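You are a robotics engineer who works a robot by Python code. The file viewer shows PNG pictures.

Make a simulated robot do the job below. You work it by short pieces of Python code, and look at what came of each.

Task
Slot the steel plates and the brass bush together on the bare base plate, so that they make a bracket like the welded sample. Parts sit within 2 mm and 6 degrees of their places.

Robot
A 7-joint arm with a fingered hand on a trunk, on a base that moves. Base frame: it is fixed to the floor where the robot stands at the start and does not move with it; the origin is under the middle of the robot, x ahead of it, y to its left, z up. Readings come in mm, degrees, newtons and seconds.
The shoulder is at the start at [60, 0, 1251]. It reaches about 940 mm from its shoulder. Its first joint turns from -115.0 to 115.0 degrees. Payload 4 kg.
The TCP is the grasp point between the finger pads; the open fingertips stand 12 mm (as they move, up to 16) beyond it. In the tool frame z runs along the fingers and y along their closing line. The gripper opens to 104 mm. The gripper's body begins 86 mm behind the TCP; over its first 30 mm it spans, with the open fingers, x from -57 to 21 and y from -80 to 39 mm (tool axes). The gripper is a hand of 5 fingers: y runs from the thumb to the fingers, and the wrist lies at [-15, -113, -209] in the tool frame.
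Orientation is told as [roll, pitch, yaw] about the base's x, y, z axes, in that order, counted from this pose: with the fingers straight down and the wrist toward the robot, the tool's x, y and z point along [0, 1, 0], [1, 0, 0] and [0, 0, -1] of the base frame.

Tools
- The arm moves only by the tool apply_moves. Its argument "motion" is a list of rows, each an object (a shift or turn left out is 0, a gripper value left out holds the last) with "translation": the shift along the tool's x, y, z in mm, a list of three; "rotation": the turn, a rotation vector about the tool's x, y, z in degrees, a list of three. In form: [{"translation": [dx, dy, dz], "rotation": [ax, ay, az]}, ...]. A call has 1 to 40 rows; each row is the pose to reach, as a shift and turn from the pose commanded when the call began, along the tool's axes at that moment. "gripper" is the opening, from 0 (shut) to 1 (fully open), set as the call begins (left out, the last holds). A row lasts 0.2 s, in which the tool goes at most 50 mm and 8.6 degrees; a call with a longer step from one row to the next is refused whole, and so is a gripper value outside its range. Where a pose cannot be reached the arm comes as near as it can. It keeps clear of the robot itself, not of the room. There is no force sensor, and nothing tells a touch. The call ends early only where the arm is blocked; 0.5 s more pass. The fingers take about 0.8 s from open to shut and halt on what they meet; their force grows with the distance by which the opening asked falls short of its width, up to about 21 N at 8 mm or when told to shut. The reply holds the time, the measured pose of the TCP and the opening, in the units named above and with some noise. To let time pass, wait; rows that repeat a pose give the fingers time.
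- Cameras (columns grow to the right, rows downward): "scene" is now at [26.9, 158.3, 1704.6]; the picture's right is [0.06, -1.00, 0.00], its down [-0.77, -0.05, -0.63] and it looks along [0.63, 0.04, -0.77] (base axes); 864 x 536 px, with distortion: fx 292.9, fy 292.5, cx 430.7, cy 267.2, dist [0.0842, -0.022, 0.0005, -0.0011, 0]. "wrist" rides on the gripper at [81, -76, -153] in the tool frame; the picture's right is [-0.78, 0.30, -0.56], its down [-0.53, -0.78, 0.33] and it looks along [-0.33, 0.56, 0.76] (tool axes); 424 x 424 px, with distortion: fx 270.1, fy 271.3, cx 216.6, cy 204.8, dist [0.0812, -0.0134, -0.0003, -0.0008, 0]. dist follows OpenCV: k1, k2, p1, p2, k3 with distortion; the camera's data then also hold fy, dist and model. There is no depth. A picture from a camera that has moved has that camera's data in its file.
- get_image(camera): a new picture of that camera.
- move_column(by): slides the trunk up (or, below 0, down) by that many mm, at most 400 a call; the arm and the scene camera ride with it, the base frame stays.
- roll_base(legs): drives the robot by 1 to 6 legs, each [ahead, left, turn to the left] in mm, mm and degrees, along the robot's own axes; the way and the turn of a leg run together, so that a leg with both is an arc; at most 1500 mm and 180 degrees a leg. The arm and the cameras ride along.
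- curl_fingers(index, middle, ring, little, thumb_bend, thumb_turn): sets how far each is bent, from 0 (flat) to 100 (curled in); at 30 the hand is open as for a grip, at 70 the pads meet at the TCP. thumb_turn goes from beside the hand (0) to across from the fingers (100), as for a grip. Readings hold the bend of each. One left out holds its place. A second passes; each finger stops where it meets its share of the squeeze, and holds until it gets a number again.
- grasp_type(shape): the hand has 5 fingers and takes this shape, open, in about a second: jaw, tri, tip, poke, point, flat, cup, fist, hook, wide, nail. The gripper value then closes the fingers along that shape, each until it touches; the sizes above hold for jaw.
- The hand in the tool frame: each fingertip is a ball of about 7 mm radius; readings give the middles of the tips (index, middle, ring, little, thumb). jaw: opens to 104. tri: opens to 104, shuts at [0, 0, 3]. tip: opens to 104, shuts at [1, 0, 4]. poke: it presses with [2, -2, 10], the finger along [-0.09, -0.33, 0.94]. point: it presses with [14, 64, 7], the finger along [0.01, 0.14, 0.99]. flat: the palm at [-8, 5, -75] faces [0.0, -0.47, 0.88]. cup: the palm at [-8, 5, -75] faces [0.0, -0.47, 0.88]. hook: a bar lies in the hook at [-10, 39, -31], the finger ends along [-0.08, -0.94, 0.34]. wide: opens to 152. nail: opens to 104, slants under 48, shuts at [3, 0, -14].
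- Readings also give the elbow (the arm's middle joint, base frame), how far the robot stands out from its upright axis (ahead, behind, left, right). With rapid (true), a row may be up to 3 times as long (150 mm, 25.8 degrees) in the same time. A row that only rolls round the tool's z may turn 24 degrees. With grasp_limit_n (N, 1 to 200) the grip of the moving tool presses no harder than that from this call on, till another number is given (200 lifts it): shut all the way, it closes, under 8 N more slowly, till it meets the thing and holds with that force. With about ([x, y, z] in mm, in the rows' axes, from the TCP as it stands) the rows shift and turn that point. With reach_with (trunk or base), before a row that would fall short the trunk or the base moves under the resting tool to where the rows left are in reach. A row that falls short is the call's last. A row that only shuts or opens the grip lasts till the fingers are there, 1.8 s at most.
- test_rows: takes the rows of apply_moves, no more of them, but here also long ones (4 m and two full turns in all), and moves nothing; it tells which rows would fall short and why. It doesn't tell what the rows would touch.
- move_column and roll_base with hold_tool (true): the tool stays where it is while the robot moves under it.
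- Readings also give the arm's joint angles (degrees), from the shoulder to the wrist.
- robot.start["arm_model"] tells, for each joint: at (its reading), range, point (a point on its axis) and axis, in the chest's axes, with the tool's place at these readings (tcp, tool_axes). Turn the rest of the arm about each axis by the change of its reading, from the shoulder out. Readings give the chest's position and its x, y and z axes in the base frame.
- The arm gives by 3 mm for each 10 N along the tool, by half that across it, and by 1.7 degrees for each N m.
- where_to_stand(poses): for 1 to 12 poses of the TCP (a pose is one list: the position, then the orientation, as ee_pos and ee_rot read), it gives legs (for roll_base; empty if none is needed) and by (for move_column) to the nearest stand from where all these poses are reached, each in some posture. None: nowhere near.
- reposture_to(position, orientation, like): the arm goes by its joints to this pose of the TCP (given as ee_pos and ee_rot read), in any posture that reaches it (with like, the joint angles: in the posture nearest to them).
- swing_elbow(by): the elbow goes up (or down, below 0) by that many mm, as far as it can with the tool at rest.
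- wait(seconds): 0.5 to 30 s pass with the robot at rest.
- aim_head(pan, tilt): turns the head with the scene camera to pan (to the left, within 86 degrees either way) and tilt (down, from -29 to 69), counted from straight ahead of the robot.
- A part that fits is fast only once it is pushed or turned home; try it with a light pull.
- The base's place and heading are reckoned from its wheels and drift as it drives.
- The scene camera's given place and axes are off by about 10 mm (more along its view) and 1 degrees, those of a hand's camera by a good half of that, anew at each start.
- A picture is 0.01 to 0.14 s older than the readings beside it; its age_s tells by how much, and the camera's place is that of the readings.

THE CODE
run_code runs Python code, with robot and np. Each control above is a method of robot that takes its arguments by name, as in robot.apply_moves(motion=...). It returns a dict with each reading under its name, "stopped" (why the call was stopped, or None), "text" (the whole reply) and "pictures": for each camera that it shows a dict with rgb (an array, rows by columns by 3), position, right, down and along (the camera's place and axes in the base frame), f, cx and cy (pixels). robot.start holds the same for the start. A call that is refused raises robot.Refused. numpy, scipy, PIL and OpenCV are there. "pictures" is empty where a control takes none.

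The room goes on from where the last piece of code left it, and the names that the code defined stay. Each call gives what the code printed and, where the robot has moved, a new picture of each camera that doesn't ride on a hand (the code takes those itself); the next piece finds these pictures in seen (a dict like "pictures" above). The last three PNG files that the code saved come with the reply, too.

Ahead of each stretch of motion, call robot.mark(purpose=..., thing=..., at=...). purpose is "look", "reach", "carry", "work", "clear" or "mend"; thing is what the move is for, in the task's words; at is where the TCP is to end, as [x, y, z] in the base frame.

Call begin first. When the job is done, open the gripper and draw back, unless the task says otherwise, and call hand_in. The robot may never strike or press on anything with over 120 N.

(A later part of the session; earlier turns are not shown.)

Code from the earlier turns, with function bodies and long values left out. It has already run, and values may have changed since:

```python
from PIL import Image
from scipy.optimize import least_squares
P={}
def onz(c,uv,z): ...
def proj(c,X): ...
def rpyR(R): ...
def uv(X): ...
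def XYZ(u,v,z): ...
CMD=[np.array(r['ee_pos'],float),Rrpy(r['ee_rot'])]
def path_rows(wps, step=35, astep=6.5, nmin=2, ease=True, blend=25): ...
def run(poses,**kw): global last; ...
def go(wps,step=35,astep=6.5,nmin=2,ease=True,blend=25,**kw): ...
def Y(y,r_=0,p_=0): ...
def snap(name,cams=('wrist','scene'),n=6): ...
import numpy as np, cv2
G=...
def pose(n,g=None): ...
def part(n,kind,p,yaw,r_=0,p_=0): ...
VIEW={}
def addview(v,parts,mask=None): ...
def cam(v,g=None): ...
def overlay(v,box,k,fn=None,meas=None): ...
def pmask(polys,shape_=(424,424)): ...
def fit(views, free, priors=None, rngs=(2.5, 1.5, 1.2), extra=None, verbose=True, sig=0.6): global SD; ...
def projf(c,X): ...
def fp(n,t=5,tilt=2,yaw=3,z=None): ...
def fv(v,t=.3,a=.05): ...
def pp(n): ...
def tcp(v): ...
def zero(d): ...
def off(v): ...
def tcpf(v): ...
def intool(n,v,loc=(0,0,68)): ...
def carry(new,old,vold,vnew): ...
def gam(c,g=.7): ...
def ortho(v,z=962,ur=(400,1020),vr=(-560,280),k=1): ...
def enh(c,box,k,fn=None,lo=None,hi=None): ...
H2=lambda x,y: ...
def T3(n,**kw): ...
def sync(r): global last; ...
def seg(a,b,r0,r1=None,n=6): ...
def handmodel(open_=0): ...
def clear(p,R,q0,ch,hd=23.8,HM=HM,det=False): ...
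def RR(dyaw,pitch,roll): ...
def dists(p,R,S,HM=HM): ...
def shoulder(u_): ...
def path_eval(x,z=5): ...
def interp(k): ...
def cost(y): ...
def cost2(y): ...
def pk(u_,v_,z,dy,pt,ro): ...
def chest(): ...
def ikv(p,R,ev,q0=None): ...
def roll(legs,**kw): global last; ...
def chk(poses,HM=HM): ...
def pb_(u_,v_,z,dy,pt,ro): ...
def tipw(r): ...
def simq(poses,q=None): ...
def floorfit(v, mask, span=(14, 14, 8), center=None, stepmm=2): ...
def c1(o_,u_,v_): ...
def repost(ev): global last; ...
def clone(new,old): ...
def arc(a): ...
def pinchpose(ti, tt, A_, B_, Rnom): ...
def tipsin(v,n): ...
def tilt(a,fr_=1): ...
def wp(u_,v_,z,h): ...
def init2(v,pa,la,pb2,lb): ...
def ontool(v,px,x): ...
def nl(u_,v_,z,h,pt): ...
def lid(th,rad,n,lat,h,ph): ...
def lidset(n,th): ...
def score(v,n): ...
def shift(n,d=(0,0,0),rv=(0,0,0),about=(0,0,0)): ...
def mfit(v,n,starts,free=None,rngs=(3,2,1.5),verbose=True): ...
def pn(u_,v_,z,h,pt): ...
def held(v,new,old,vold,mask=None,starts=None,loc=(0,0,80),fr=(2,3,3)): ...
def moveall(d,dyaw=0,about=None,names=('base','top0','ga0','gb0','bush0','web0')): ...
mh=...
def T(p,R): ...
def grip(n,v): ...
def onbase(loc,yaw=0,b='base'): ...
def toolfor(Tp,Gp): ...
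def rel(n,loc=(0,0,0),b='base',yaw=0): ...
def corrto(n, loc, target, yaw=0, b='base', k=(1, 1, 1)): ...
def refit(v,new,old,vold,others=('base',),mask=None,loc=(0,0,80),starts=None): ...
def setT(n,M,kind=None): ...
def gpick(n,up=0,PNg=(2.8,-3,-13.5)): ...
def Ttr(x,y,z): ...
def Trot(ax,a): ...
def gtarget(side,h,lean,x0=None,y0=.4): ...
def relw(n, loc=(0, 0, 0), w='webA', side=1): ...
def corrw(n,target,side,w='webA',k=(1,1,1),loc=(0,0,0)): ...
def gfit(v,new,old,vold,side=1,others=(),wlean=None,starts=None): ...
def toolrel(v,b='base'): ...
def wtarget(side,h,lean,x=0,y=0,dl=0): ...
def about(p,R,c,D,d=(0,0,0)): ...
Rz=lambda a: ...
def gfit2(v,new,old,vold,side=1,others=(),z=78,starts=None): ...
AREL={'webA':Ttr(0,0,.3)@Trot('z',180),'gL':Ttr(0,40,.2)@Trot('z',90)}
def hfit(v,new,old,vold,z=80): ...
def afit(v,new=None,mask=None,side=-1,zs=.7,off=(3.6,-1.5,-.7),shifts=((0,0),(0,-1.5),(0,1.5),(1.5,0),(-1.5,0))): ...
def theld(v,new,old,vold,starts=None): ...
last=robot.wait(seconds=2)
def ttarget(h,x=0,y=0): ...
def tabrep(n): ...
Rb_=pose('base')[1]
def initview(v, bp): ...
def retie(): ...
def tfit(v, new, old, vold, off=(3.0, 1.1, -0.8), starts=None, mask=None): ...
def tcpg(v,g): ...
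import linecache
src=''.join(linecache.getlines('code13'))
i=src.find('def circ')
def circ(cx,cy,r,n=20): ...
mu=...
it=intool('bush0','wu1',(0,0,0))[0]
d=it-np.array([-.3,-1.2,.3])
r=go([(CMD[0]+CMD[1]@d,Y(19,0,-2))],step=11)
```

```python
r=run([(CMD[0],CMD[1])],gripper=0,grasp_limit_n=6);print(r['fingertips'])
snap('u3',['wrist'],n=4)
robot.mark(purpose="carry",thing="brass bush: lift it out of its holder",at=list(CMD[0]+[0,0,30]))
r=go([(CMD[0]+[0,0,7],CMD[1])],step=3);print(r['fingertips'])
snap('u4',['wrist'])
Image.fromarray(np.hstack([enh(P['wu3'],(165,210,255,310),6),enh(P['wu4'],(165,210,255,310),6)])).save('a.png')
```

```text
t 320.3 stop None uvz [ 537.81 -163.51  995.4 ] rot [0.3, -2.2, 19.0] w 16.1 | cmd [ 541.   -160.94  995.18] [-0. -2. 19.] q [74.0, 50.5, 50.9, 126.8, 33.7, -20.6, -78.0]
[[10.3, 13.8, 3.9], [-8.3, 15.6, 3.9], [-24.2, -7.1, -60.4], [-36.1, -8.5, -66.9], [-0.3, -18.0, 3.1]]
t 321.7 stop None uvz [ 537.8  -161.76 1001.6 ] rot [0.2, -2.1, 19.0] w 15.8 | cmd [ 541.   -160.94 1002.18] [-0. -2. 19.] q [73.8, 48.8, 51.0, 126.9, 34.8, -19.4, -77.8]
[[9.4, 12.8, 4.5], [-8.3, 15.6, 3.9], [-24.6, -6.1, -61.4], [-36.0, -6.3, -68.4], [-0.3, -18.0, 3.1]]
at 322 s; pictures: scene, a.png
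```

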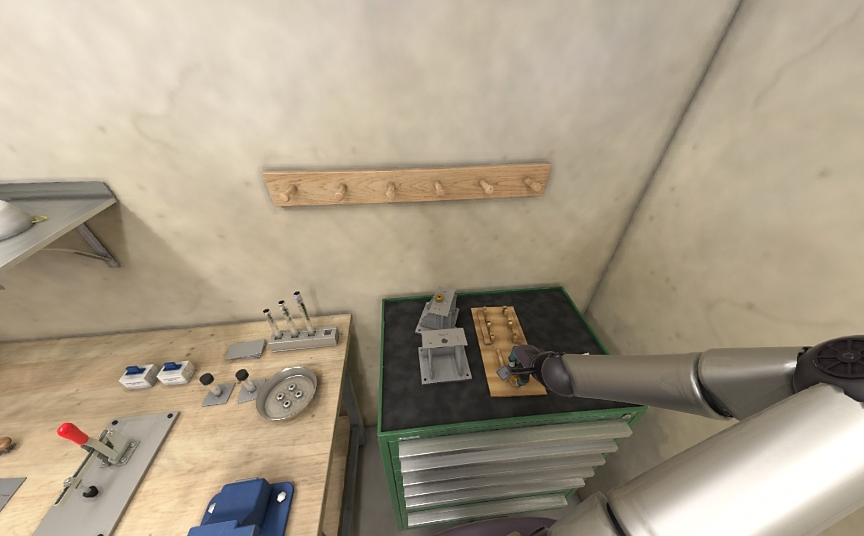

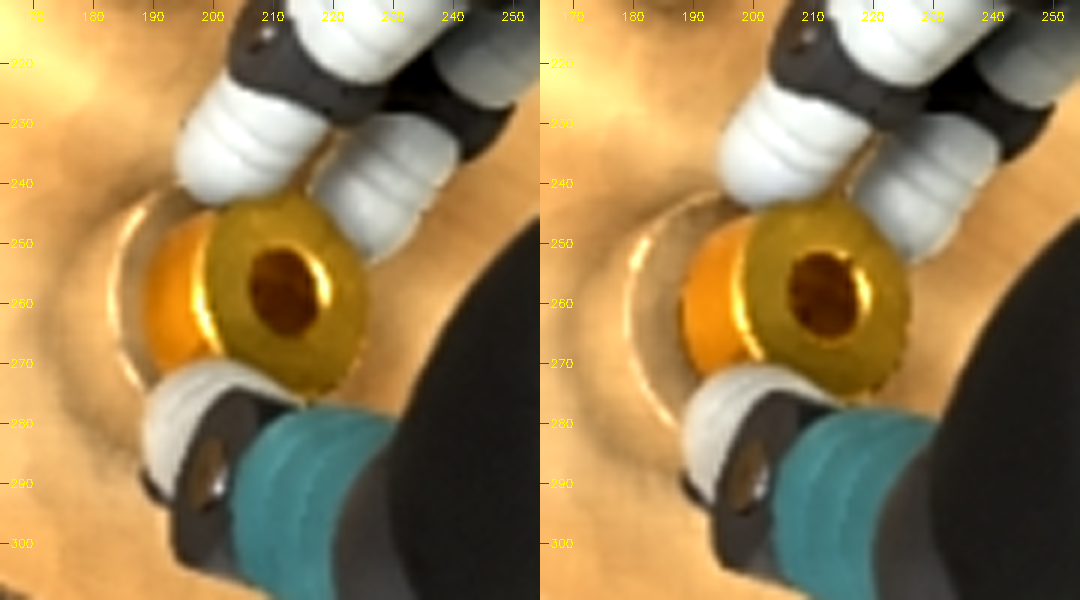

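```python
mub=pmask([[(186,295),(188,276),(197,268),(210,270),(218,276),(230,276),(237,256),(258,240),(240,236),(234,250),(226,255),(220,247),(214,241),(203,245),(196,244),(191,235),(202,205),(222,175),(245,156),(300,143),(423,190),(423,423),(385,423),(325,330),(245,358),(190,315)]])
addview('wu4',['u2'],mub);carry('u2','u1','wu2','wu4')
fit(['wu4'],{'u2.x':2,'u2.y':2,'u2.z':.7,'u2.rx':2,'u2.ry':2},rngs=(4,3,2,1.5));pp('u2');print(intool('u2','wu4',(0,0,0)))
Gu=grip('u2','wu4');bt=Gu[:3,3]
hole=(T(*pose('topA'))@[-23,0,0,1])[:3];print(uv(hole))
Rq=Y(21,0,-2);OFF=XYZ(2.2,1.5,-.8)
gh=(hole+[0,0,38]-Rq@bt+OFF,Rq);p0=CMD[0].copy()
W=[(p0+[0,0,45],CMD[1]),(XYZ(565,-105,1112),Y(20,0,-2)),(gh[0]+XYZ(-8,-18,14),Rq),gh]
ps=path_rows(W,step=26,blend=16);print(len(ps),simq(ps)[0]);print([uv(p).round(0).tolist() for p,R in ps])
robot.mark(purpose="carry",thing="brass bush into the top plate's hole",at=list(gh[0]-[0,0,27]))
r=run(ps);print(r['fingertips'])
snap('u5',['wrist','scene'])
addview('wu5',['u3','topA','base']+list(AREL),mub);carry('u3','u2','wu4','wu5')
a=overlay('wu5',(60,150,280,370),4.6,'a.png');enh(P['wu5'],(160,215,250,305),11,'b.png')
```

```text
{'wu4': (56, 0.23)}
u2 uvz [ 537.22 -163.76 1002.33] rpy [ 2.53  1.98 18.44] sd [0.39 0.21 0.59 0.86 1.25 0.  ]
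(array([-1.2 , -2.11,  0.33]), array([ 2.35,  4.12, -0.58]))
[ 626.05   21.73 1063.  ]
14 [-22.3  23.7 -20.1 116.7  51.3   3.2 -41.8]
[[541.0, -161.0, 1006.0], [541.0, -161.0, 1018.0], [541.0, -160.0, 1038.0], [546.0, -149.0, 1061.0], [553.0, -133.0, 1079.0], [560.0, -117.0, 1098.0], [569.0, -97.0, 1112.0], [581.0, -74.0, 1113.0], [593.0, -51.0, 1113.0], [605.0, -28.0, 1114.0], [616.0, -5.0, 1114.0], [625.0, 12.0, 1109.0], [629.0, 21.0, 1103.0], [630.0, 24.0, 1101.0]]
t 325.7 stop None uvz [ 628.31   23.07 1101.1 ] rot [-0.1, -2.3, 20.8] w 17.2 | cmd [ 630.4    24.34 1100.6 ] [ 0. -2. 21.] q [-19.8, 22.9, -17.5, 117.5, 50.0, 2.1, -41.3]
[[9.4, 12.8, 4.5], [-8.9, 16.1, 3.4], [-25.2, -5.3, -63.3], [-36.8, -5.8, -68.1], [-0.3, -18.0, 3.1]]
at 326 s; pictures: scene, a.png, b.png
```

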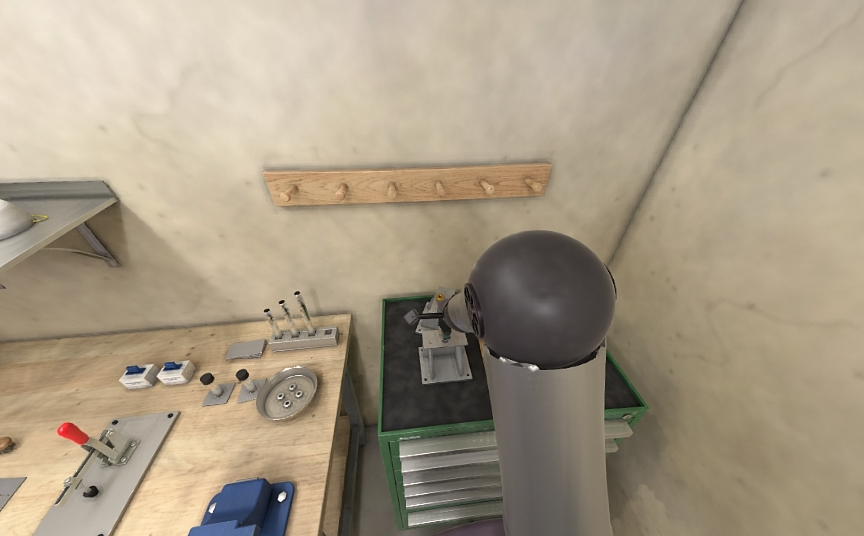

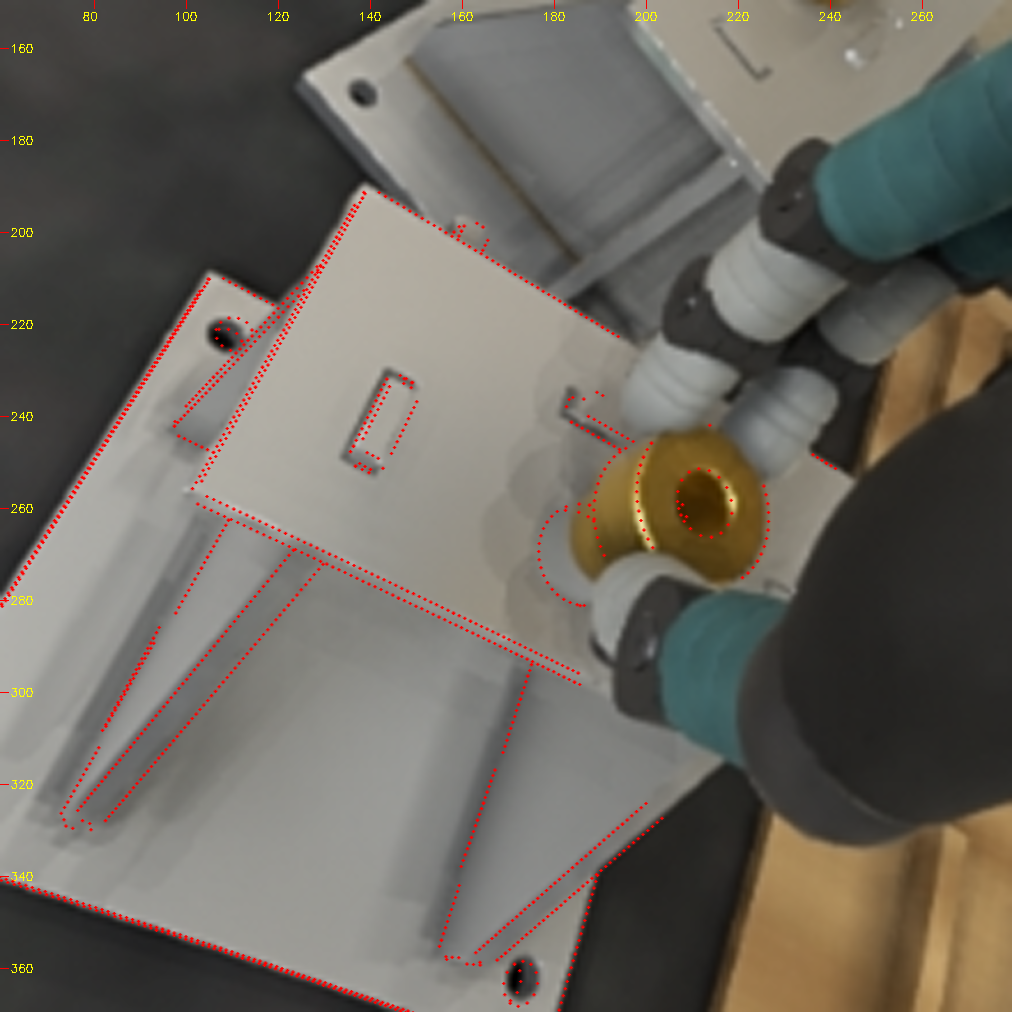

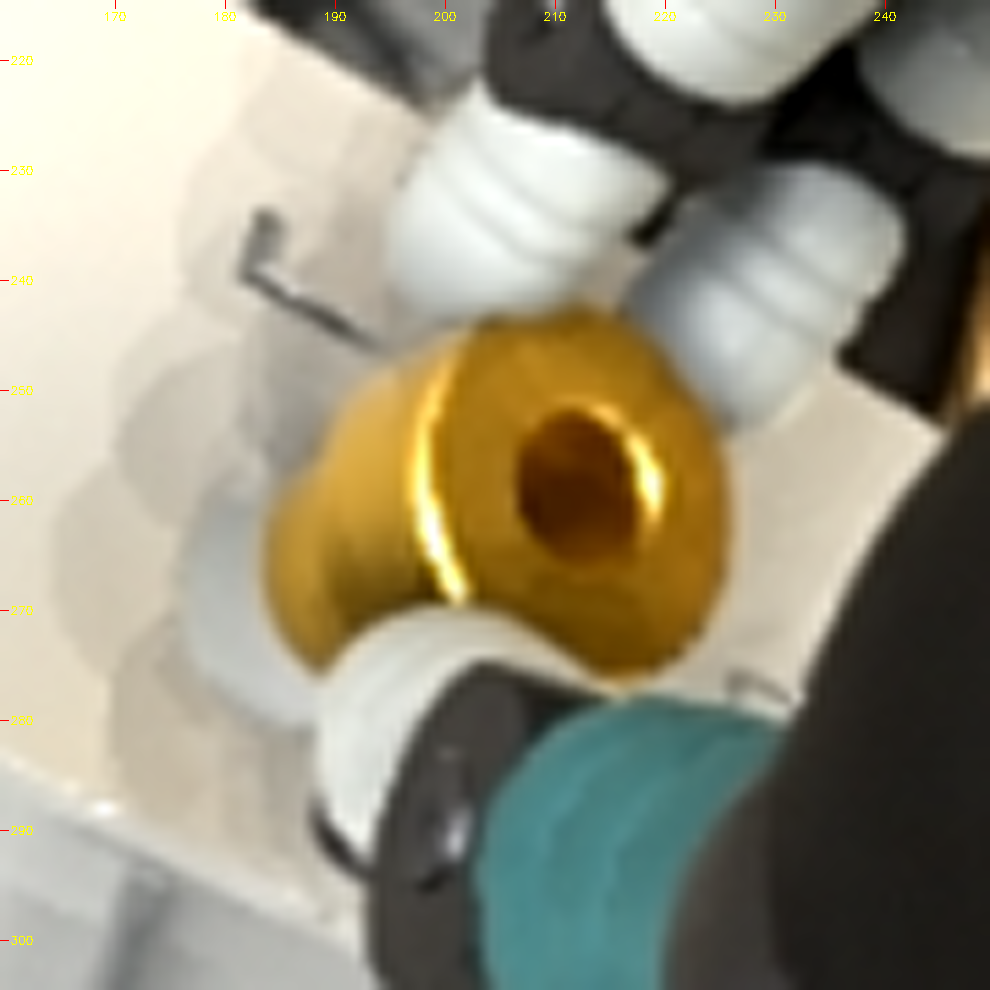

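```python
from scipy.ndimage import map_coordinates as mc
def ring(p,R,z,r_,t): return p+(np.c_[r_*np.cos(t),r_*np.sin(t),np.full(len(t),z)])@R.T
def yel(v):
    im=P[v]['rgbf'];return cv2.GaussianBlur(((im[...,0]-im[...,2])/(im.sum(2)+1)).astype(np.float32),(0,0),.5)
def bushpts(v,n,L,uh,mask,with_shank=True,rs=8.0):
    c=cam(v);p,R=pose(n);t=np.linspace(0,2*np.pi,72,endpoint=False);out=[]
    C={'top':(0,12),'fl':(-uh,12),'sh':(-L,rs)};Q={k:proj(c,ring(p,R,z,r_,t)) for k,(z,r_) in C.items()}
    hull=cv2.convexHull(np.vstack([Q['top'],Q['fl']]).astype(np.float32));Q2=proj(c,ring(p,R,-uh,rs,t));hull2=cv2.convexHull(np.vstack([Q['sh'],Q2]).astype(np.float32))
    Yl=yel(v);ts=np.arange(-2.5,2.51,.1)
    for k,(z,r_) in C.items():
        if k=='sh' and not with_shank: continue
        q=Q[k];tn=np.roll(q,-1,0)-np.roll(q,1,0);nn=np.c_[tn[:,1],-tn[:,0]];nn/=np.linalg.norm(nn,axis=1)[:,None];nn*=np.sign(((q-q.mean(0))*nn).sum(1))[:,None]
        for i in range(len(t)):
            d1=cv2.pointPolygonTest(hull,tuple(map(float,q[i])),True);d2=cv2.pointPolygonTest(hull2,tuple(map(float,q[i])),True)
            if k=='sh' and (d1>-1.2 or d2>.1): continue
            if k!='sh' and (d1>.1 or (with_shank and d2>-1.2)): continue
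            if mask[int(round(q[i,1])),int(round(q[i,0]))]: continue
            xy=q[i]+ts[:,None]*nn[i];pr=mc(Yl,xy[:,::-1].T,order=1);a,b=pr[:6].mean(),pr[-6:].mean()
            if a-b<.06: continue
            j=np.where(pr<(a+b)/2)[0]
            if len(j)==0: continue
            out.append((k,t[i],q[i]+ts[j[0]]*nn[i],nn[i]))
    return out
def bfit(v,n,mask,L=25.,uh=11.6,freeL=True,with_shank=True,pri=None,sz=.5,stilt=3,verbose=True):
    ks=[n+'.'+k for k in('x','y','z','rx','ry')];x0=np.array([G[k] for k in ks]+[L,0.]);mu=x0.copy()
    for it in range(4):
        pts=bushpts(v,n,x0[5],uh,mask,with_shank);c=cam(v)
        def f(x):
            g=dict(G);g.update(zip(ks,x));p,R=pose(n,g);C={'top':(0,12),'fl':(-uh,12),'sh':(-x[5],8.)}
            X=np.vstack([ring(p,R,*C[k],np.array([t])) for k,t,_,_ in pts]);e=((projf(c,X)-np.array([o[2] for o in pts]))*np.array([o[3] for o in pts])).sum(1)+x[6]
            return np.r_[e/.3,(x-mu)/np.array([3,3,sz,stilt,stilt,3 if freeL else .01,.3])]
        o=least_squares(f,x0,loss='soft_l1');x0=o.x;G.update(zip(ks,x0))
    sd=np.sqrt(np.diag(np.linalg.inv(o.jac.T@o.jac)))
    if verbose: print({k:sum(p[0]==k for p in pts) for k in('top','fl','sh')},'rms',round(float(np.std(o.fun[:len(pts)])*.3),2),'L',x0[5].round(2),'bias',x0[6].round(2),'sd',sd.round(2));pp(n)
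    return x0[5],pts
mthumb=pmask([[(185,295),(187,276),(196,267),(210,268),(219,275),(232,275),(240,300),(200,320)]])
def sfit(v,new_parts=()):
    VIEW[v]['parts']=['topA','base']+list(AREL)+list(new_parts);fit([v],fv(v,1.5,.2),rngs=(3,2,1.5,1.2));print('cmd-true',uv(P[v]['cmd'][0]-tcpf(v)[0]))
mub2=mub|pmask([[(180,250),(200,238),(230,245),(230,280),(180,282)]])
VIEW['wu5']['mask']=mub2;sfit('wu5');carry('u3','u2','wu4','wu5');G['u3.rx']=G['u3.ry']=0
res={}
for uh_ in(11,11.5,12):
    carry('u3','u2','wu4','wu5');G['u3.rx']=G['u3.ry']=0
    L,pts=bfit('wu5','u3',mthumb,uh=uh_);print(uh_,'end in top',rel('u3',(0,0,-L),'topA')[0]-[-23,0,0],intool('u3','wu5',(0,0,0))[0])
pu3,Ru3=pose('u3');a=enh(P['wu5'],(170,230,235,290),15).copy()
for z,r_ in((0,12),(-12,12),(-L,8),(0,5)):
    for p in proj(cam('wu5'),ring(pu3,Ru3,z,r_,np.linspace(0,6.28,90))): cv2.circle(a,(int((p[0]-170+.5)*15),int((p[1]-230+.5)*15)),1,(255,0,0),-1)
for o in pts: cv2.circle(a,(int((o[2][0]-170+.5)*15),int((o[2][1]-230+.5)*15)),2,(0,0,255),-1)
Image.fromarray(a).save('a.png')
```

```text
{'wu5': (589, 0.17)}
cmd-true [ 2.31  1.5  -1.09]
{'top': 35, 'fl': 10, 'sh': 23} rms 0.21 L 26.65 bias -0.45 sd [0.47 0.19 0.5  1.4  1.61 1.   0.12]
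u3 uvz [ 624.98   22.27 1101.21] rpy [-0.66 -2.53 20.31] sd [0 0 0 0 0 0]
11 end in top [ 0.15  0.16 11.58] [-0.71 -3.1   0.37]
{'top': 35, 'fl': 10, 'sh': 22} rms 0.2 L 26.51 bias -0.48 sd [0.46 0.19 0.5  1.37 1.57 0.94 0.11]
u3 uvz [ 625.06   22.19 1101.21] rpy [-0.26 -2.25 20.31] sd [0 0 0 0 0 0]
11.5 end in top [ 0.1   0.28 11.72] [-0.78 -3.02  0.36]
{'top': 35, 'fl': 10, 'sh': 22} rms 0.19 L 26.62 bias -0.53 sd [0.46 0.19 0.5  1.36 1.56 0.91 0.11]
u3 uvz [ 625.15   22.11 1101.21] rpy [-0.04 -2.   20.31] sd [0 0 0 0 0 0]
12 end in top [ 0.08  0.31 11.6 ] [-0.86 -2.93  0.37]
at 326 s; pictures: a.png
```

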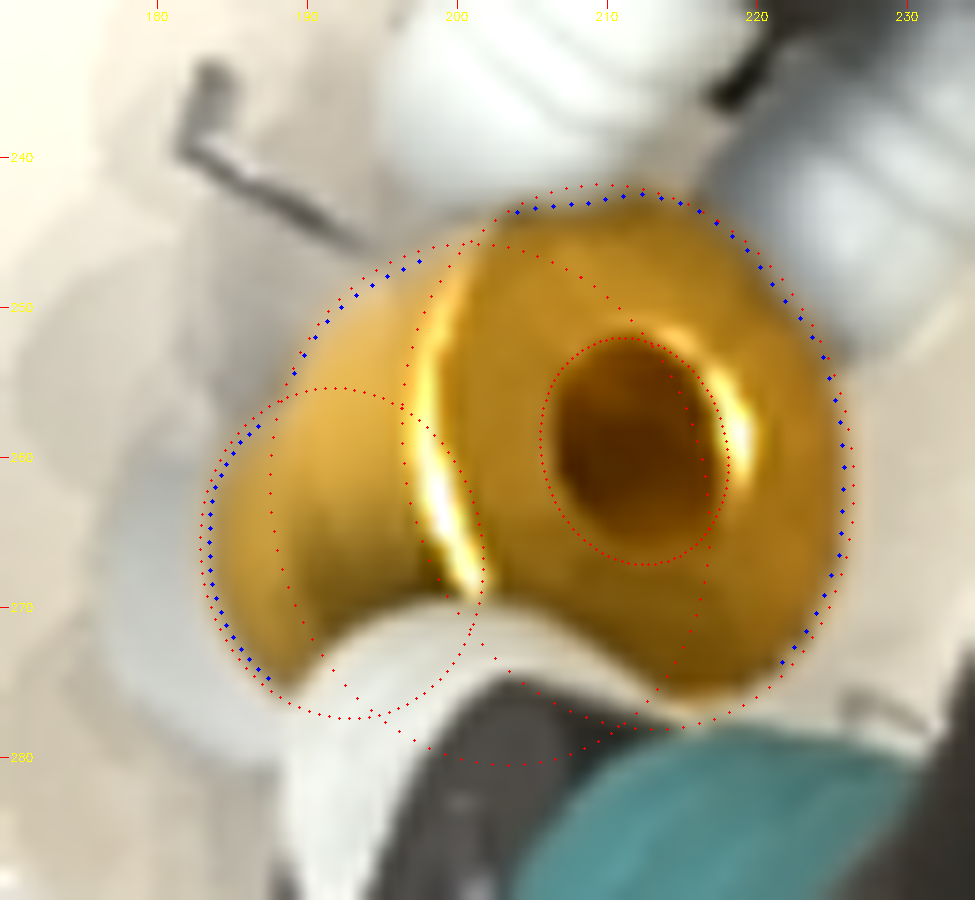

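```python
LB=26.3
G['u3.rz']=G['topA.rz']
g=corrto('u3',(0,0,-26.6),(-23.2,0,1.8),0,'topA',k=(.5,.8,0));print(uv(g[0]-CMD[0]),rpyR(g[1]))
r=go([g],step=4,astep=1.5)
snap('u6',['wrist'])
def ufit(v,new,old,vold,off=(2.3,1.5,-1.1),with_shank=True):
    addview(v,[new],mub2);d=P[v]['cmd'][0]-XYZ(*off)-tcp(v)[0]
    for i in range(3): G[v+'_%d'%i]=d[i]
    sfit(v);carry(new,old,vold,v);L,pts=bfit(v,new,mthumb,L=26.5,uh=11.8,freeL=False,with_shank=with_shank,stilt=1.5)
    print('end in top',rel(new,(0,0,-26.5),'topA')[0]-[-23,0,0],'face',rel(new,(0,0,0),'topA')[0]-[-23,0,0],'in tool',intool(new,v,(0,0,0)))
    p_,R_=pose(new);a=enh(P[v],(170,230,235,290),8).copy();b=a.copy()
    for z,r_ in((0,12),(-11.8,12),(-26.5,8),(0,5)):
        for p in proj(cam(v),ring(p_,R_,z,r_,np.linspace(0,6.28,70))): cv2.circle(a,(int((p[0]-170+.5)*8),int((p[1]-230+.5)*8)),1,(255,0,0),-1)
    pt_,Rt_=pose('topA')
    for p in proj(cam(v),ring(pt_+Rt_@[-23,0,0],Rt_,0,8.4,np.linspace(0,6.28,70))): cv2.circle(a,(int((p[0]-170+.5)*8),int((p[1]-230+.5)*8)),1,(0,0,255),-1)
    Image.fromarray(np.hstack([a,b])).save('a.png')
ufit('wu6','u4','u3','wu5')
```

```text
[ 0.38 -0.36 -9.93] [-0.04 -0.66 21.  ]
t 326.8 stop None uvz [ 628.03   22.43 1090.8 ] rot [0.0, -0.8, 20.8] w 16.6 | cmd [ 630.78   23.98 1090.68] [-0.04 -0.66 21.  ] q [-20.0, 24.8, -17.9, 116.6, 50.0, 3.1, -41.0]
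{'wu6': (547, 0.17)}
cmd-true [ 2.12  1.17 -0.73]
{'top': 34, 'fl': 9, 'sh': 21} rms 0.23 L 26.5 bias -0.47 sd [0.38 0.17 0.51 0.55 0.63 0.01 0.11]
u4 uvz [ 625.67   22.18 1090.9 ] rpy [-0.59 -1.75 22.88] sd [0 0 0 0 0 0]
end in top [0.43 0.17 1.41] face [-0.23  0.43 27.9 ] in tool (array([-0.76, -2.96,  0.46]), array([-0.58, -0.97,  1.99]))
at 327 s; pictures: scene, a.png
```

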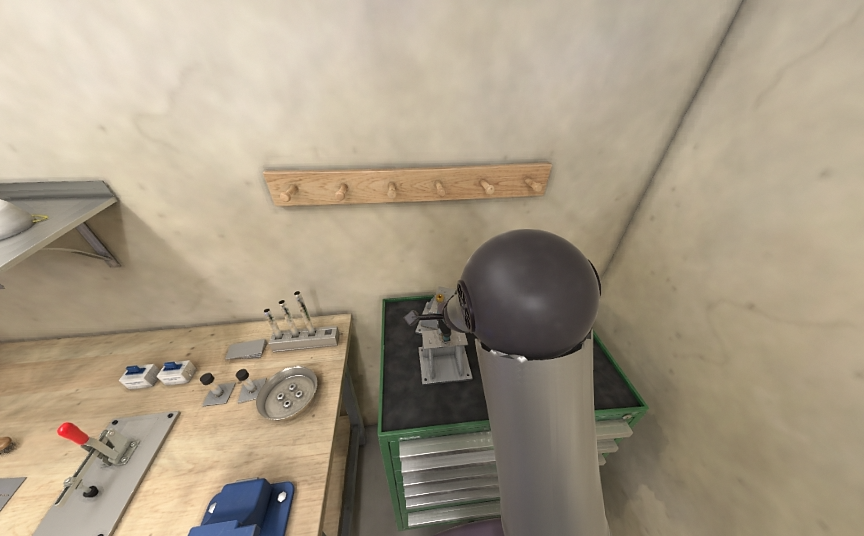

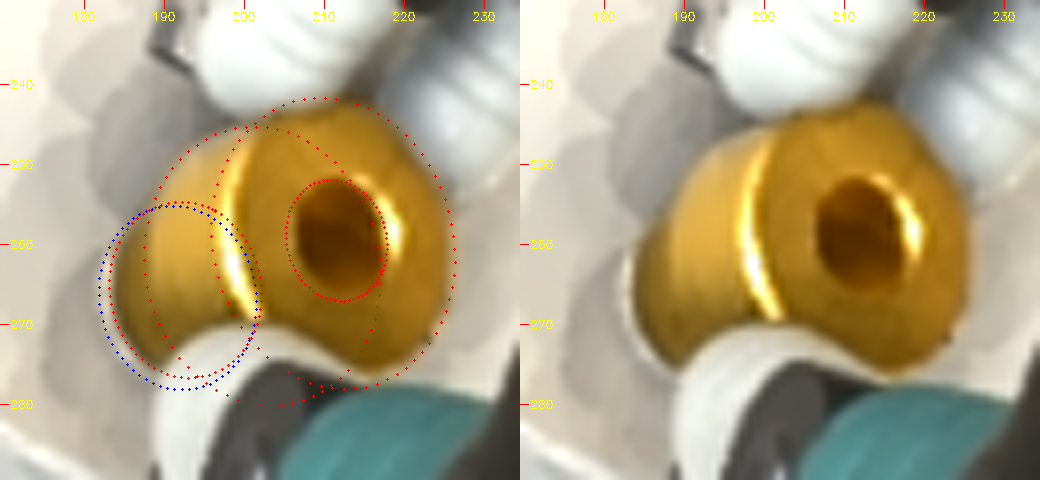

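```python
r=go([(CMD[0]+Rb_@[-.35,-.1,-.8],CMD[1]),(CMD[0]+Rb_@[-.35,-.1,-5],CMD[1])],step=2,blend=.5)
snap('u7',['wrist']);print(r['fingertips'])
ufit('wu7','u5','u4','wu6',with_shank=False)
```

```text
t 328.0 stop None uvz [ 627.29   22.97 1084.7 ] rot [0.0, -0.8, 20.8] w 16.6 | cmd [ 630.43   23.88 1085.68] [-0.04 -0.66 21.  ] q [-17.1, 25.0, -14.7, 116.9, 50.2, 1.7, -41.7]
[[9.4, 12.8, 4.5], [-8.9, 16.1, 3.4], [-25.2, -5.3, -63.3], [-36.8, -5.8, -68.1], [-0.3, -18.0, 3.1]]
{'wu7': (621, 0.17)}
cmd-true [ 2.99  1.5  -0.88]
{'top': 35, 'fl': 21, 'sh': 0} rms 0.43 L 26.5 bias 0.03 sd [0.43 0.24 0.49 1.91 1.88 0.01 0.09]
u5 uvz [ 623.34   22.69 1086.1 ] rpy [-4.18 -3.28 22.92] sd [0 0 0 0 0 0]
end in top [-1.23 -1.   -3.28] face [-2.59  0.92 23.11] in tool (array([ 0.13, -4.11,  0.39]), array([-4.16, -2.41,  1.99]))
at 328 s; pictures: scene, a.png
```

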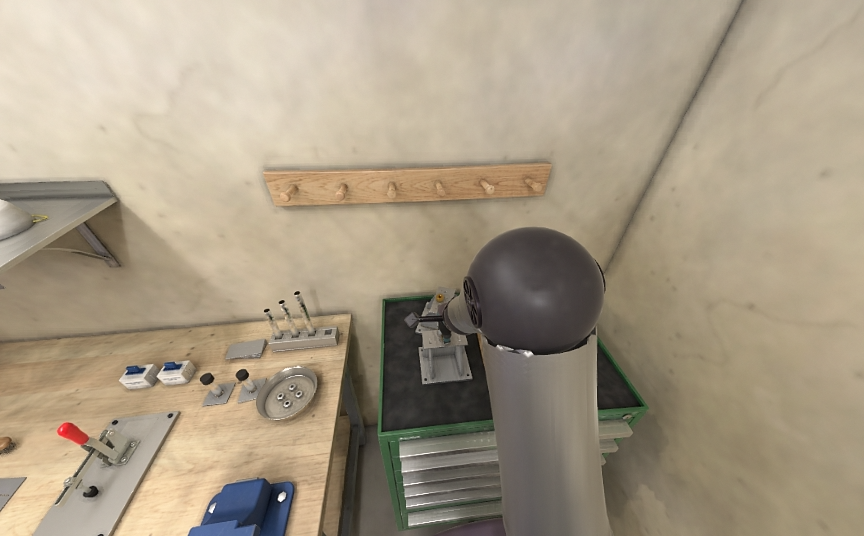

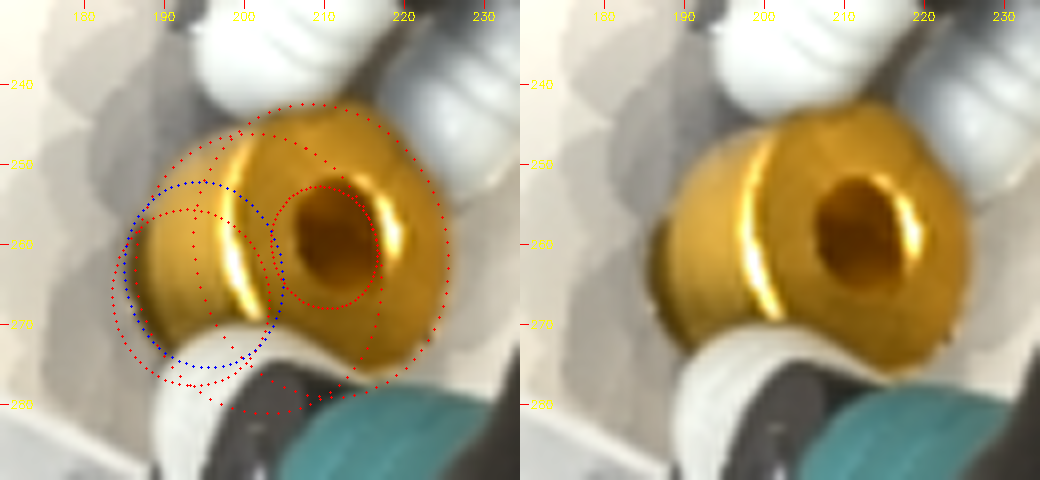

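```python
robot.mark(purpose="work",thing="brass bush: press it home in the top plate",at=list(CMD[0]-[0,0,13]))
r=go([(CMD[0]+Rb_@[.35,0,-3],CMD[1]),(CMD[0]+Rb_@[.35,0,-13],CMD[1])],step=3,blend=1)
snap('u8',['wrist']);print(r['fingertips'])
ufit('wu8','u6','u4','wu6',with_shank=False)
```

```text
t 329.7 stop None uvz [ 627.93   22.7  1074.7 ] rot [0.0, -0.9, 20.7] w 16.6 | cmd [ 630.78   23.88 1072.68] [-0.04 -0.66 21.  ] q [-11.9, 26.2, -8.6, 117.0, 49.7, -1.1, -42.3]
[[9.1, 12.0, 3.9], [-8.7, 15.1, 3.9], [-24.5, -5.1, -63.8], [-37.2, -6.5, -69.0], [-0.3, -18.0, 3.1]]
{'wu8': (504, 0.22)}
cmd-true [ 2.93  1.03 -3.26]
{'top': 36, 'fl': 21, 'sh': 0} rms 0.22 L 26.5 bias -0.26 sd [0.35 0.18 0.49 0.94 1.2  0.01 0.08]
u6 uvz [ 626.48   20.88 1075.43] rpy [-0.82 -0.99 22.77] sd [0 0 0 0 0 0]
end in top [  0.81  -1.22 -14.07] face [ 0.5  -0.86 12.43] in tool (array([-2.04, -1.29,  0.48]), array([-0.82, -0.07,  1.99]))
at 330 s; pictures: scene, a.png
```

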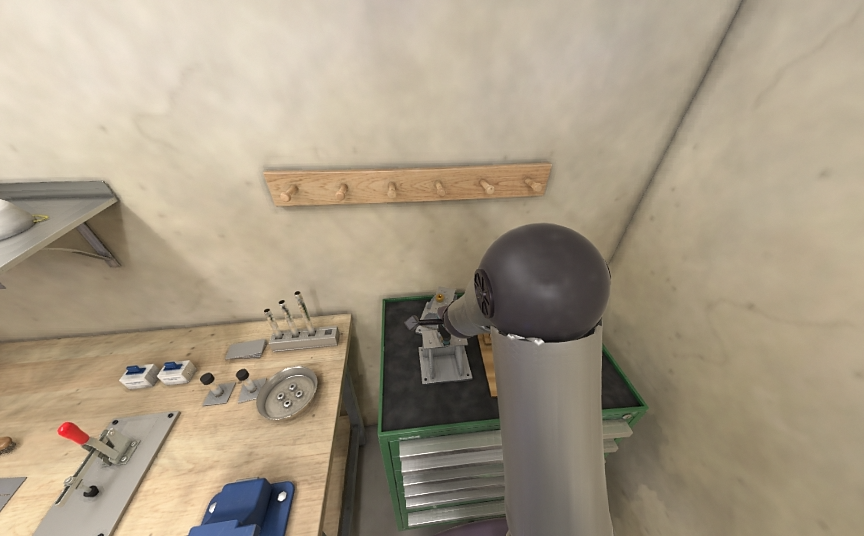

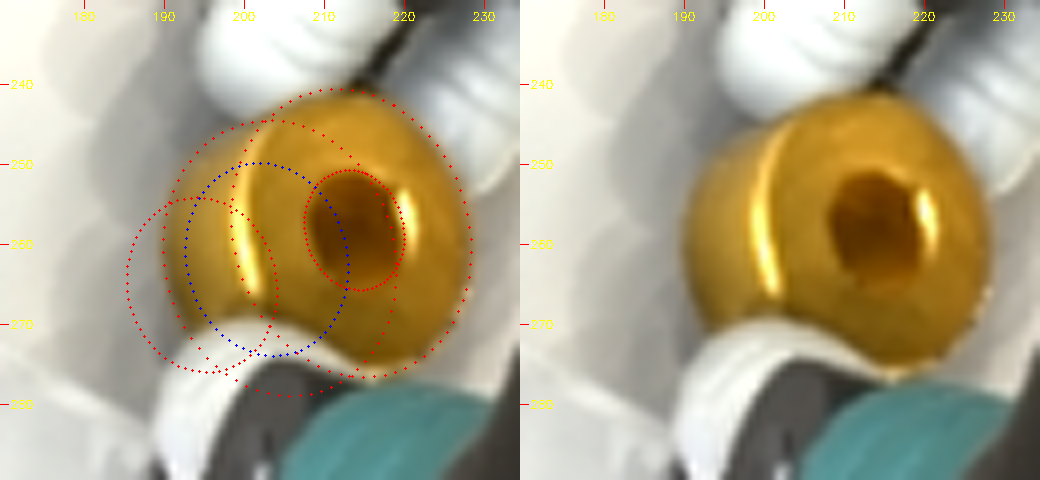

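```python
robot.mark(purpose="clear",thing="brass bush",at=list(CMD[0]+[0,0,22]))
r=go([(CMD[0]+[0,0,2.5],CMD[1])],step=3,nmin=1)
r=run([(CMD[0],CMD[1])],gripper=.38)
r=go([(CMD[0]+[0,0,20],CMD[1])],step=10)
snap('u9',['wrist','scene']);print(r['fingertips'])
mu9=mu|pmask([[(172,250),(190,240),(215,245),(215,285),(172,285)]])
addview('wu9',['topA'],mu9);d=P['wu9']['cmd'][0]-XYZ(2.5,1.3,-.5)-tcp('wu9')[0]
for i in range(3): G['wu9_%d'%i]=d[i]
sfit('wu9')
setT('bushA',T(*pose('topA'))@Ttr(-23,0,12),'bush')
def ushow(v,box=(160,230,225,295)):
    a=enh(P[v],box,8).copy();b=a.copy();p_,R_=pose('topA');p_=p_+R_@[-23,0,0]
    for z,r_ in((11.8,12),(0,12),(11.8,5)):
        for p in proj(cam(v),ring(p_,R_,z,r_,np.linspace(0,6.28,70))): cv2.circle(a,(int((p[0]-box[0]+.5)*8),int((p[1]-box[1]+.5)*8)),1,(255,0,0),-1)
    return np.hstack([a,b])
Image.fromarray(ushow('wu9')).save('a.png');overlay('wu9',(40,150,280,390),4.2,'b.png')
```

```text
t 330.3 stop None uvz [ 627.9    22.38 1075.  ] rot [0.1, -0.9, 20.7] w 16.3 | cmd [ 630.78   23.88 1075.18] [-0.04 -0.66 21.  ] q [-12.0, 26.1, -8.7, 117.1, 49.7, -1.0, -42.3]
t 332.0 stop None uvz [ 627.91   22.16 1074.4 ] rot [0.0, -0.8, 20.8] w 40.7 | cmd [ 630.78   23.88 1075.18] [-0.04 -0.66 21.  ] q [-12.1, 26.2, -8.8, 117.1, 49.7, -1.0, -42.3]
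t 333.1 stop None uvz [ 627.91   23.14 1095.  ] rot [0.0, -0.8, 20.8] w 40.6 | cmd [ 630.78   23.88 1095.18] [-0.04 -0.66 21.  ] q [-21.9, 24.1, -20.3, 116.7, 49.4, 4.2, -40.0]
[[8.7, 25.7, 5.0], [-9.0, 27.4, 4.2], [-25.1, -6.5, -55.1], [-36.1, -8.0, -61.2], [0.5, -28.2, 3.6]]
{'wu9': (537, 0.2)}
cmd-true [ 3.39  1.14 -1.28]
at 333 s; pictures: scene, a.png, b.png
```

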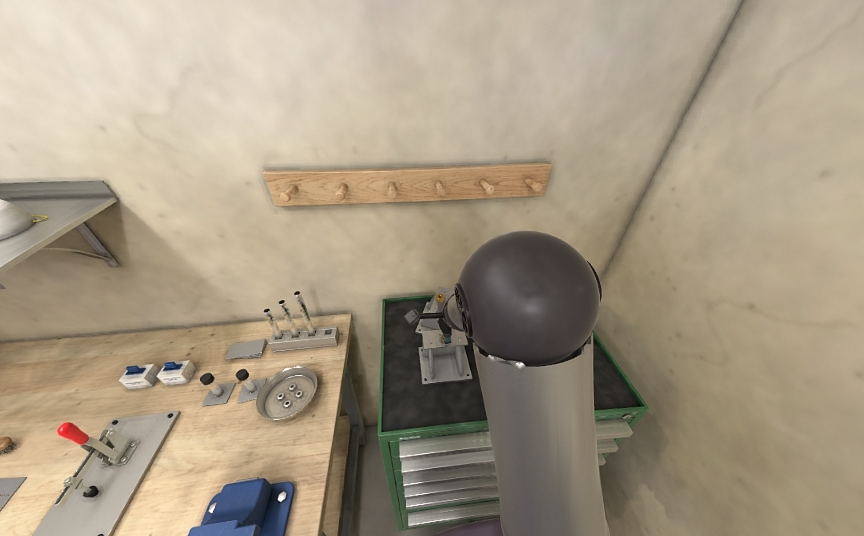

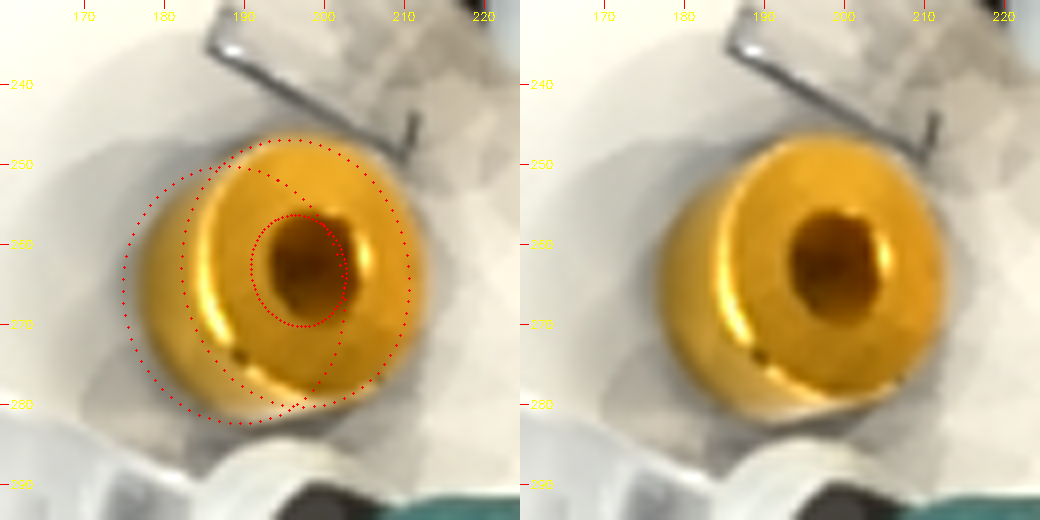

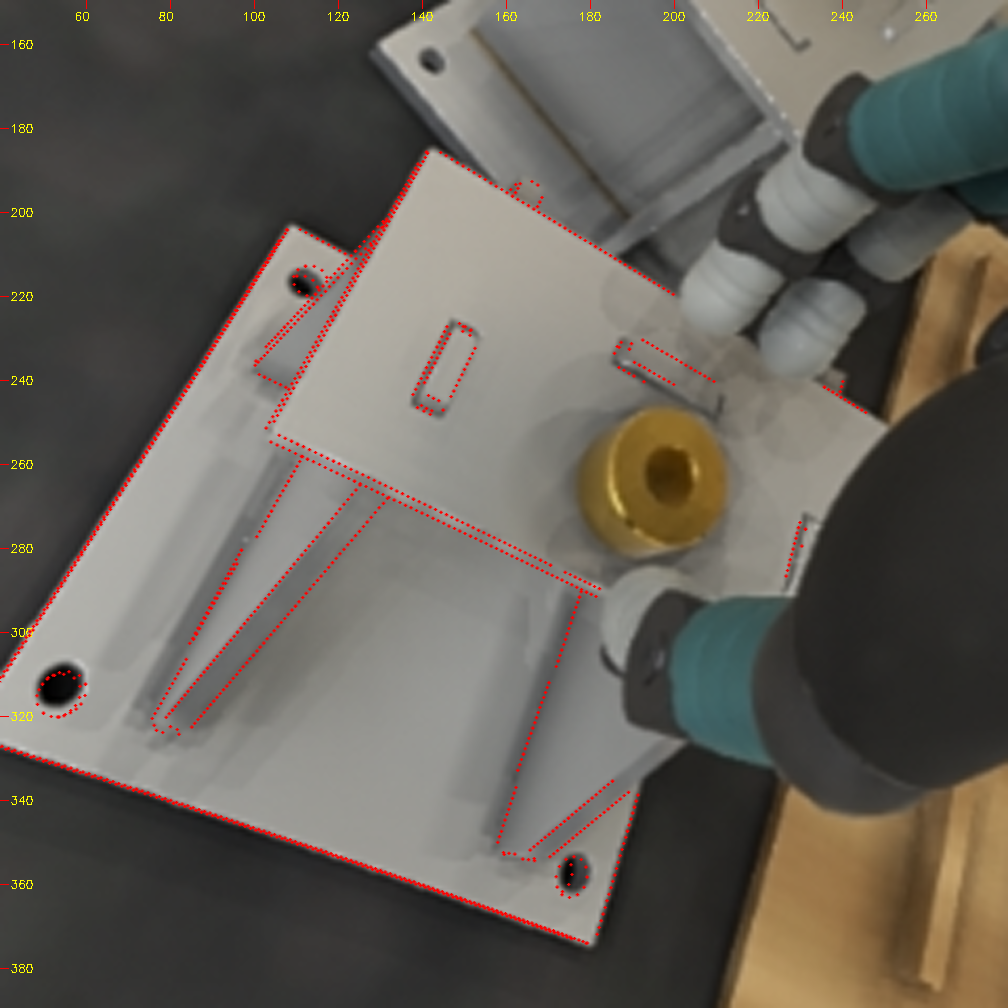

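```python
# own bush: refit the top plate alone, then the bush
clone('topB','topA');VIEW['wu9']['parts']=['topB','base']+list(AREL)
fit(['wu9'],fp('topB',1,.3,.5,z=.3),rngs=(2,1.5,1.2));print('top',rel('topB'))
def bheight(v,top,mask,h0=12.):
    out=[]
    for h in np.arange(9,18.1,1.):
        setT('ub',T(*pose(top))@Ttr(-23,0,h),'bush');bfit(v,'ub',mask,uh=11.8,freeL=False,with_shank=False,sz=.01,stilt=.1,verbose=False);q=rel('ub',(0,0,0),top)[0]-[-23,0,0];out.append(q)
    out=np.array(out);return out
m0_=pmask([[(183,295),(185,286),(196,281),(212,288),(200,320)]])
print(bheight('wu9','topB',m0_))
# sample
c=cam('wc13');Q=onz(c,[(180,117),(114,156),(149,196),(208,150)],1063.4);cen=Q.mean(0);ax=(Q[2]+Q[3]-Q[0]-Q[1]);yaw=np.degrees(np.arctan2(ax[1],ax[0]))
part('topS','top',cen+12*ax/np.linalg.norm(ax),yaw);addview('wc13',['topS'],mh|pmask([[(150,128),(176,128),(176,156),(150,156)]]))
mfit('wc13','topS',[((a,b,0),) for a in(-2,0,2) for b in(-2,0,2)],free=fp('topS',3,0,2,z=1))
print(bheight('wc13','topS',np.zeros((424,424),np.uint8)))
overlay('wc13',(105,105,220,205),9,'a.png')
```

```text
{'wu9': (528, 0.2)}
top (array([ 0.26,  0.35, 94.76]), array([-0.09, -0.28, -0.27]))
[[ 2.07 -2.45  8.99]
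 [ 1.68 -2.    9.99]
 [ 1.28 -1.56 10.99]
 [ 0.88 -1.11 11.99]
 [ 0.48 -0.67 13.  ]
 [ 0.09 -0.22 14.  ]
 [-0.31  0.23 15.  ]
 [-0.71  0.67 16.  ]
 [-1.09  1.13 17.01]
 [-1.48  1.55 18.01]]
{'wc13': (265, 0.12)}
scores [3.64, 3.64, 3.64, 3.64, 3.64, 3.64, 3.39, 3.39, 3.39]
topS uvz [ 776.17   -9.35 1063.8 ] rpy [  0.     0.   -88.94] sd [0.31 0.09 0.44 0.   0.   0.12]
[[-0.75  3.37  9.  ]
 [-0.54  2.54 10.  ]
 [-0.34  1.74 11.  ]
 [-0.14  0.91 12.  ]
 [ 0.06  0.1  13.  ]
 [ 0.25 -0.7  14.  ]
 [ 0.46 -1.53 15.  ]
 [ 0.66 -2.34 16.  ]
 [ 0.85 -3.14 17.  ]
 [ 1.05 -3.93 18.  ]]
at 333 s; pictures: a.png
```

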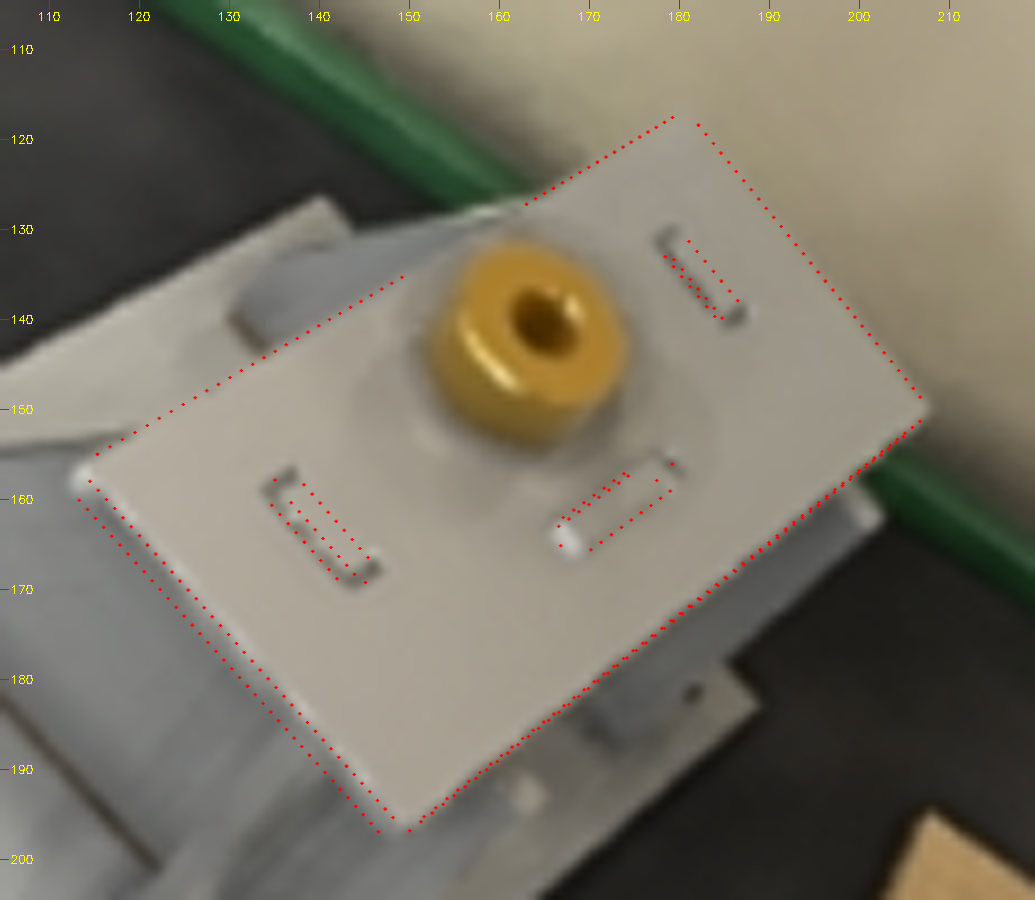

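```python
robot.mark(purpose="work",thing="brass bush: press it home in the top plate",at=[CMD[0][0],CMD[0][1],1086.])
p0=CMD[0].copy()
r=run([(p0,CMD[1])],gripper=0,grasp_limit_n=10);print(r['fingertips'])
snap('u10',['wrist'],n=4)
pz=lambda z:np.r_[p0[:2],z]
r=go([(pz(1079.5),CMD[1])],step=3.5);print(r['fingertips'])
snap('u11',['wrist'],n=4)
Image.fromarray(np.hstack([enh(P['wu10'],(160,220,250,305),6),enh(P['wu11'],(160,220,250,305),6)])).save('a.png')
```

```text
t 335.4 stop None uvz [ 627.88   22.83 1095.  ] rot [0.0, -0.8, 20.8] w 0.0 | cmd [ 630.78   23.88 1095.18] [-0.04 -0.66 21.  ] q [-22.0, 24.1, -20.4, 116.7, 49.4, 4.2, -40.0]
[[8.3, 3.0, 3.8], [-9.5, 1.8, 3.0], [-25.1, -7.2, -58.2], [-35.2, -7.8, -63.8], [-0.5, -4.0, 2.8]]
t 337.0 stop None uvz [ 628.21   23.34 1087.2 ] rot [0.1, -1.3, 20.9] w 0.0 | cmd [ 630.78   23.88 1079.5 ] [-0.04 -0.66 21.  ] q [-15.7, 25.0, -13.2, 116.8, 49.9, 1.3, -41.7]
[[8.3, 2.5, 3.2], [-9.5, 1.8, 3.0], [-25.2, -3.9, -65.8], [-37.5, -5.4, -70.9], [-0.5, -4.0, 2.8]]
at 337 s; pictures: scene, a.png
```

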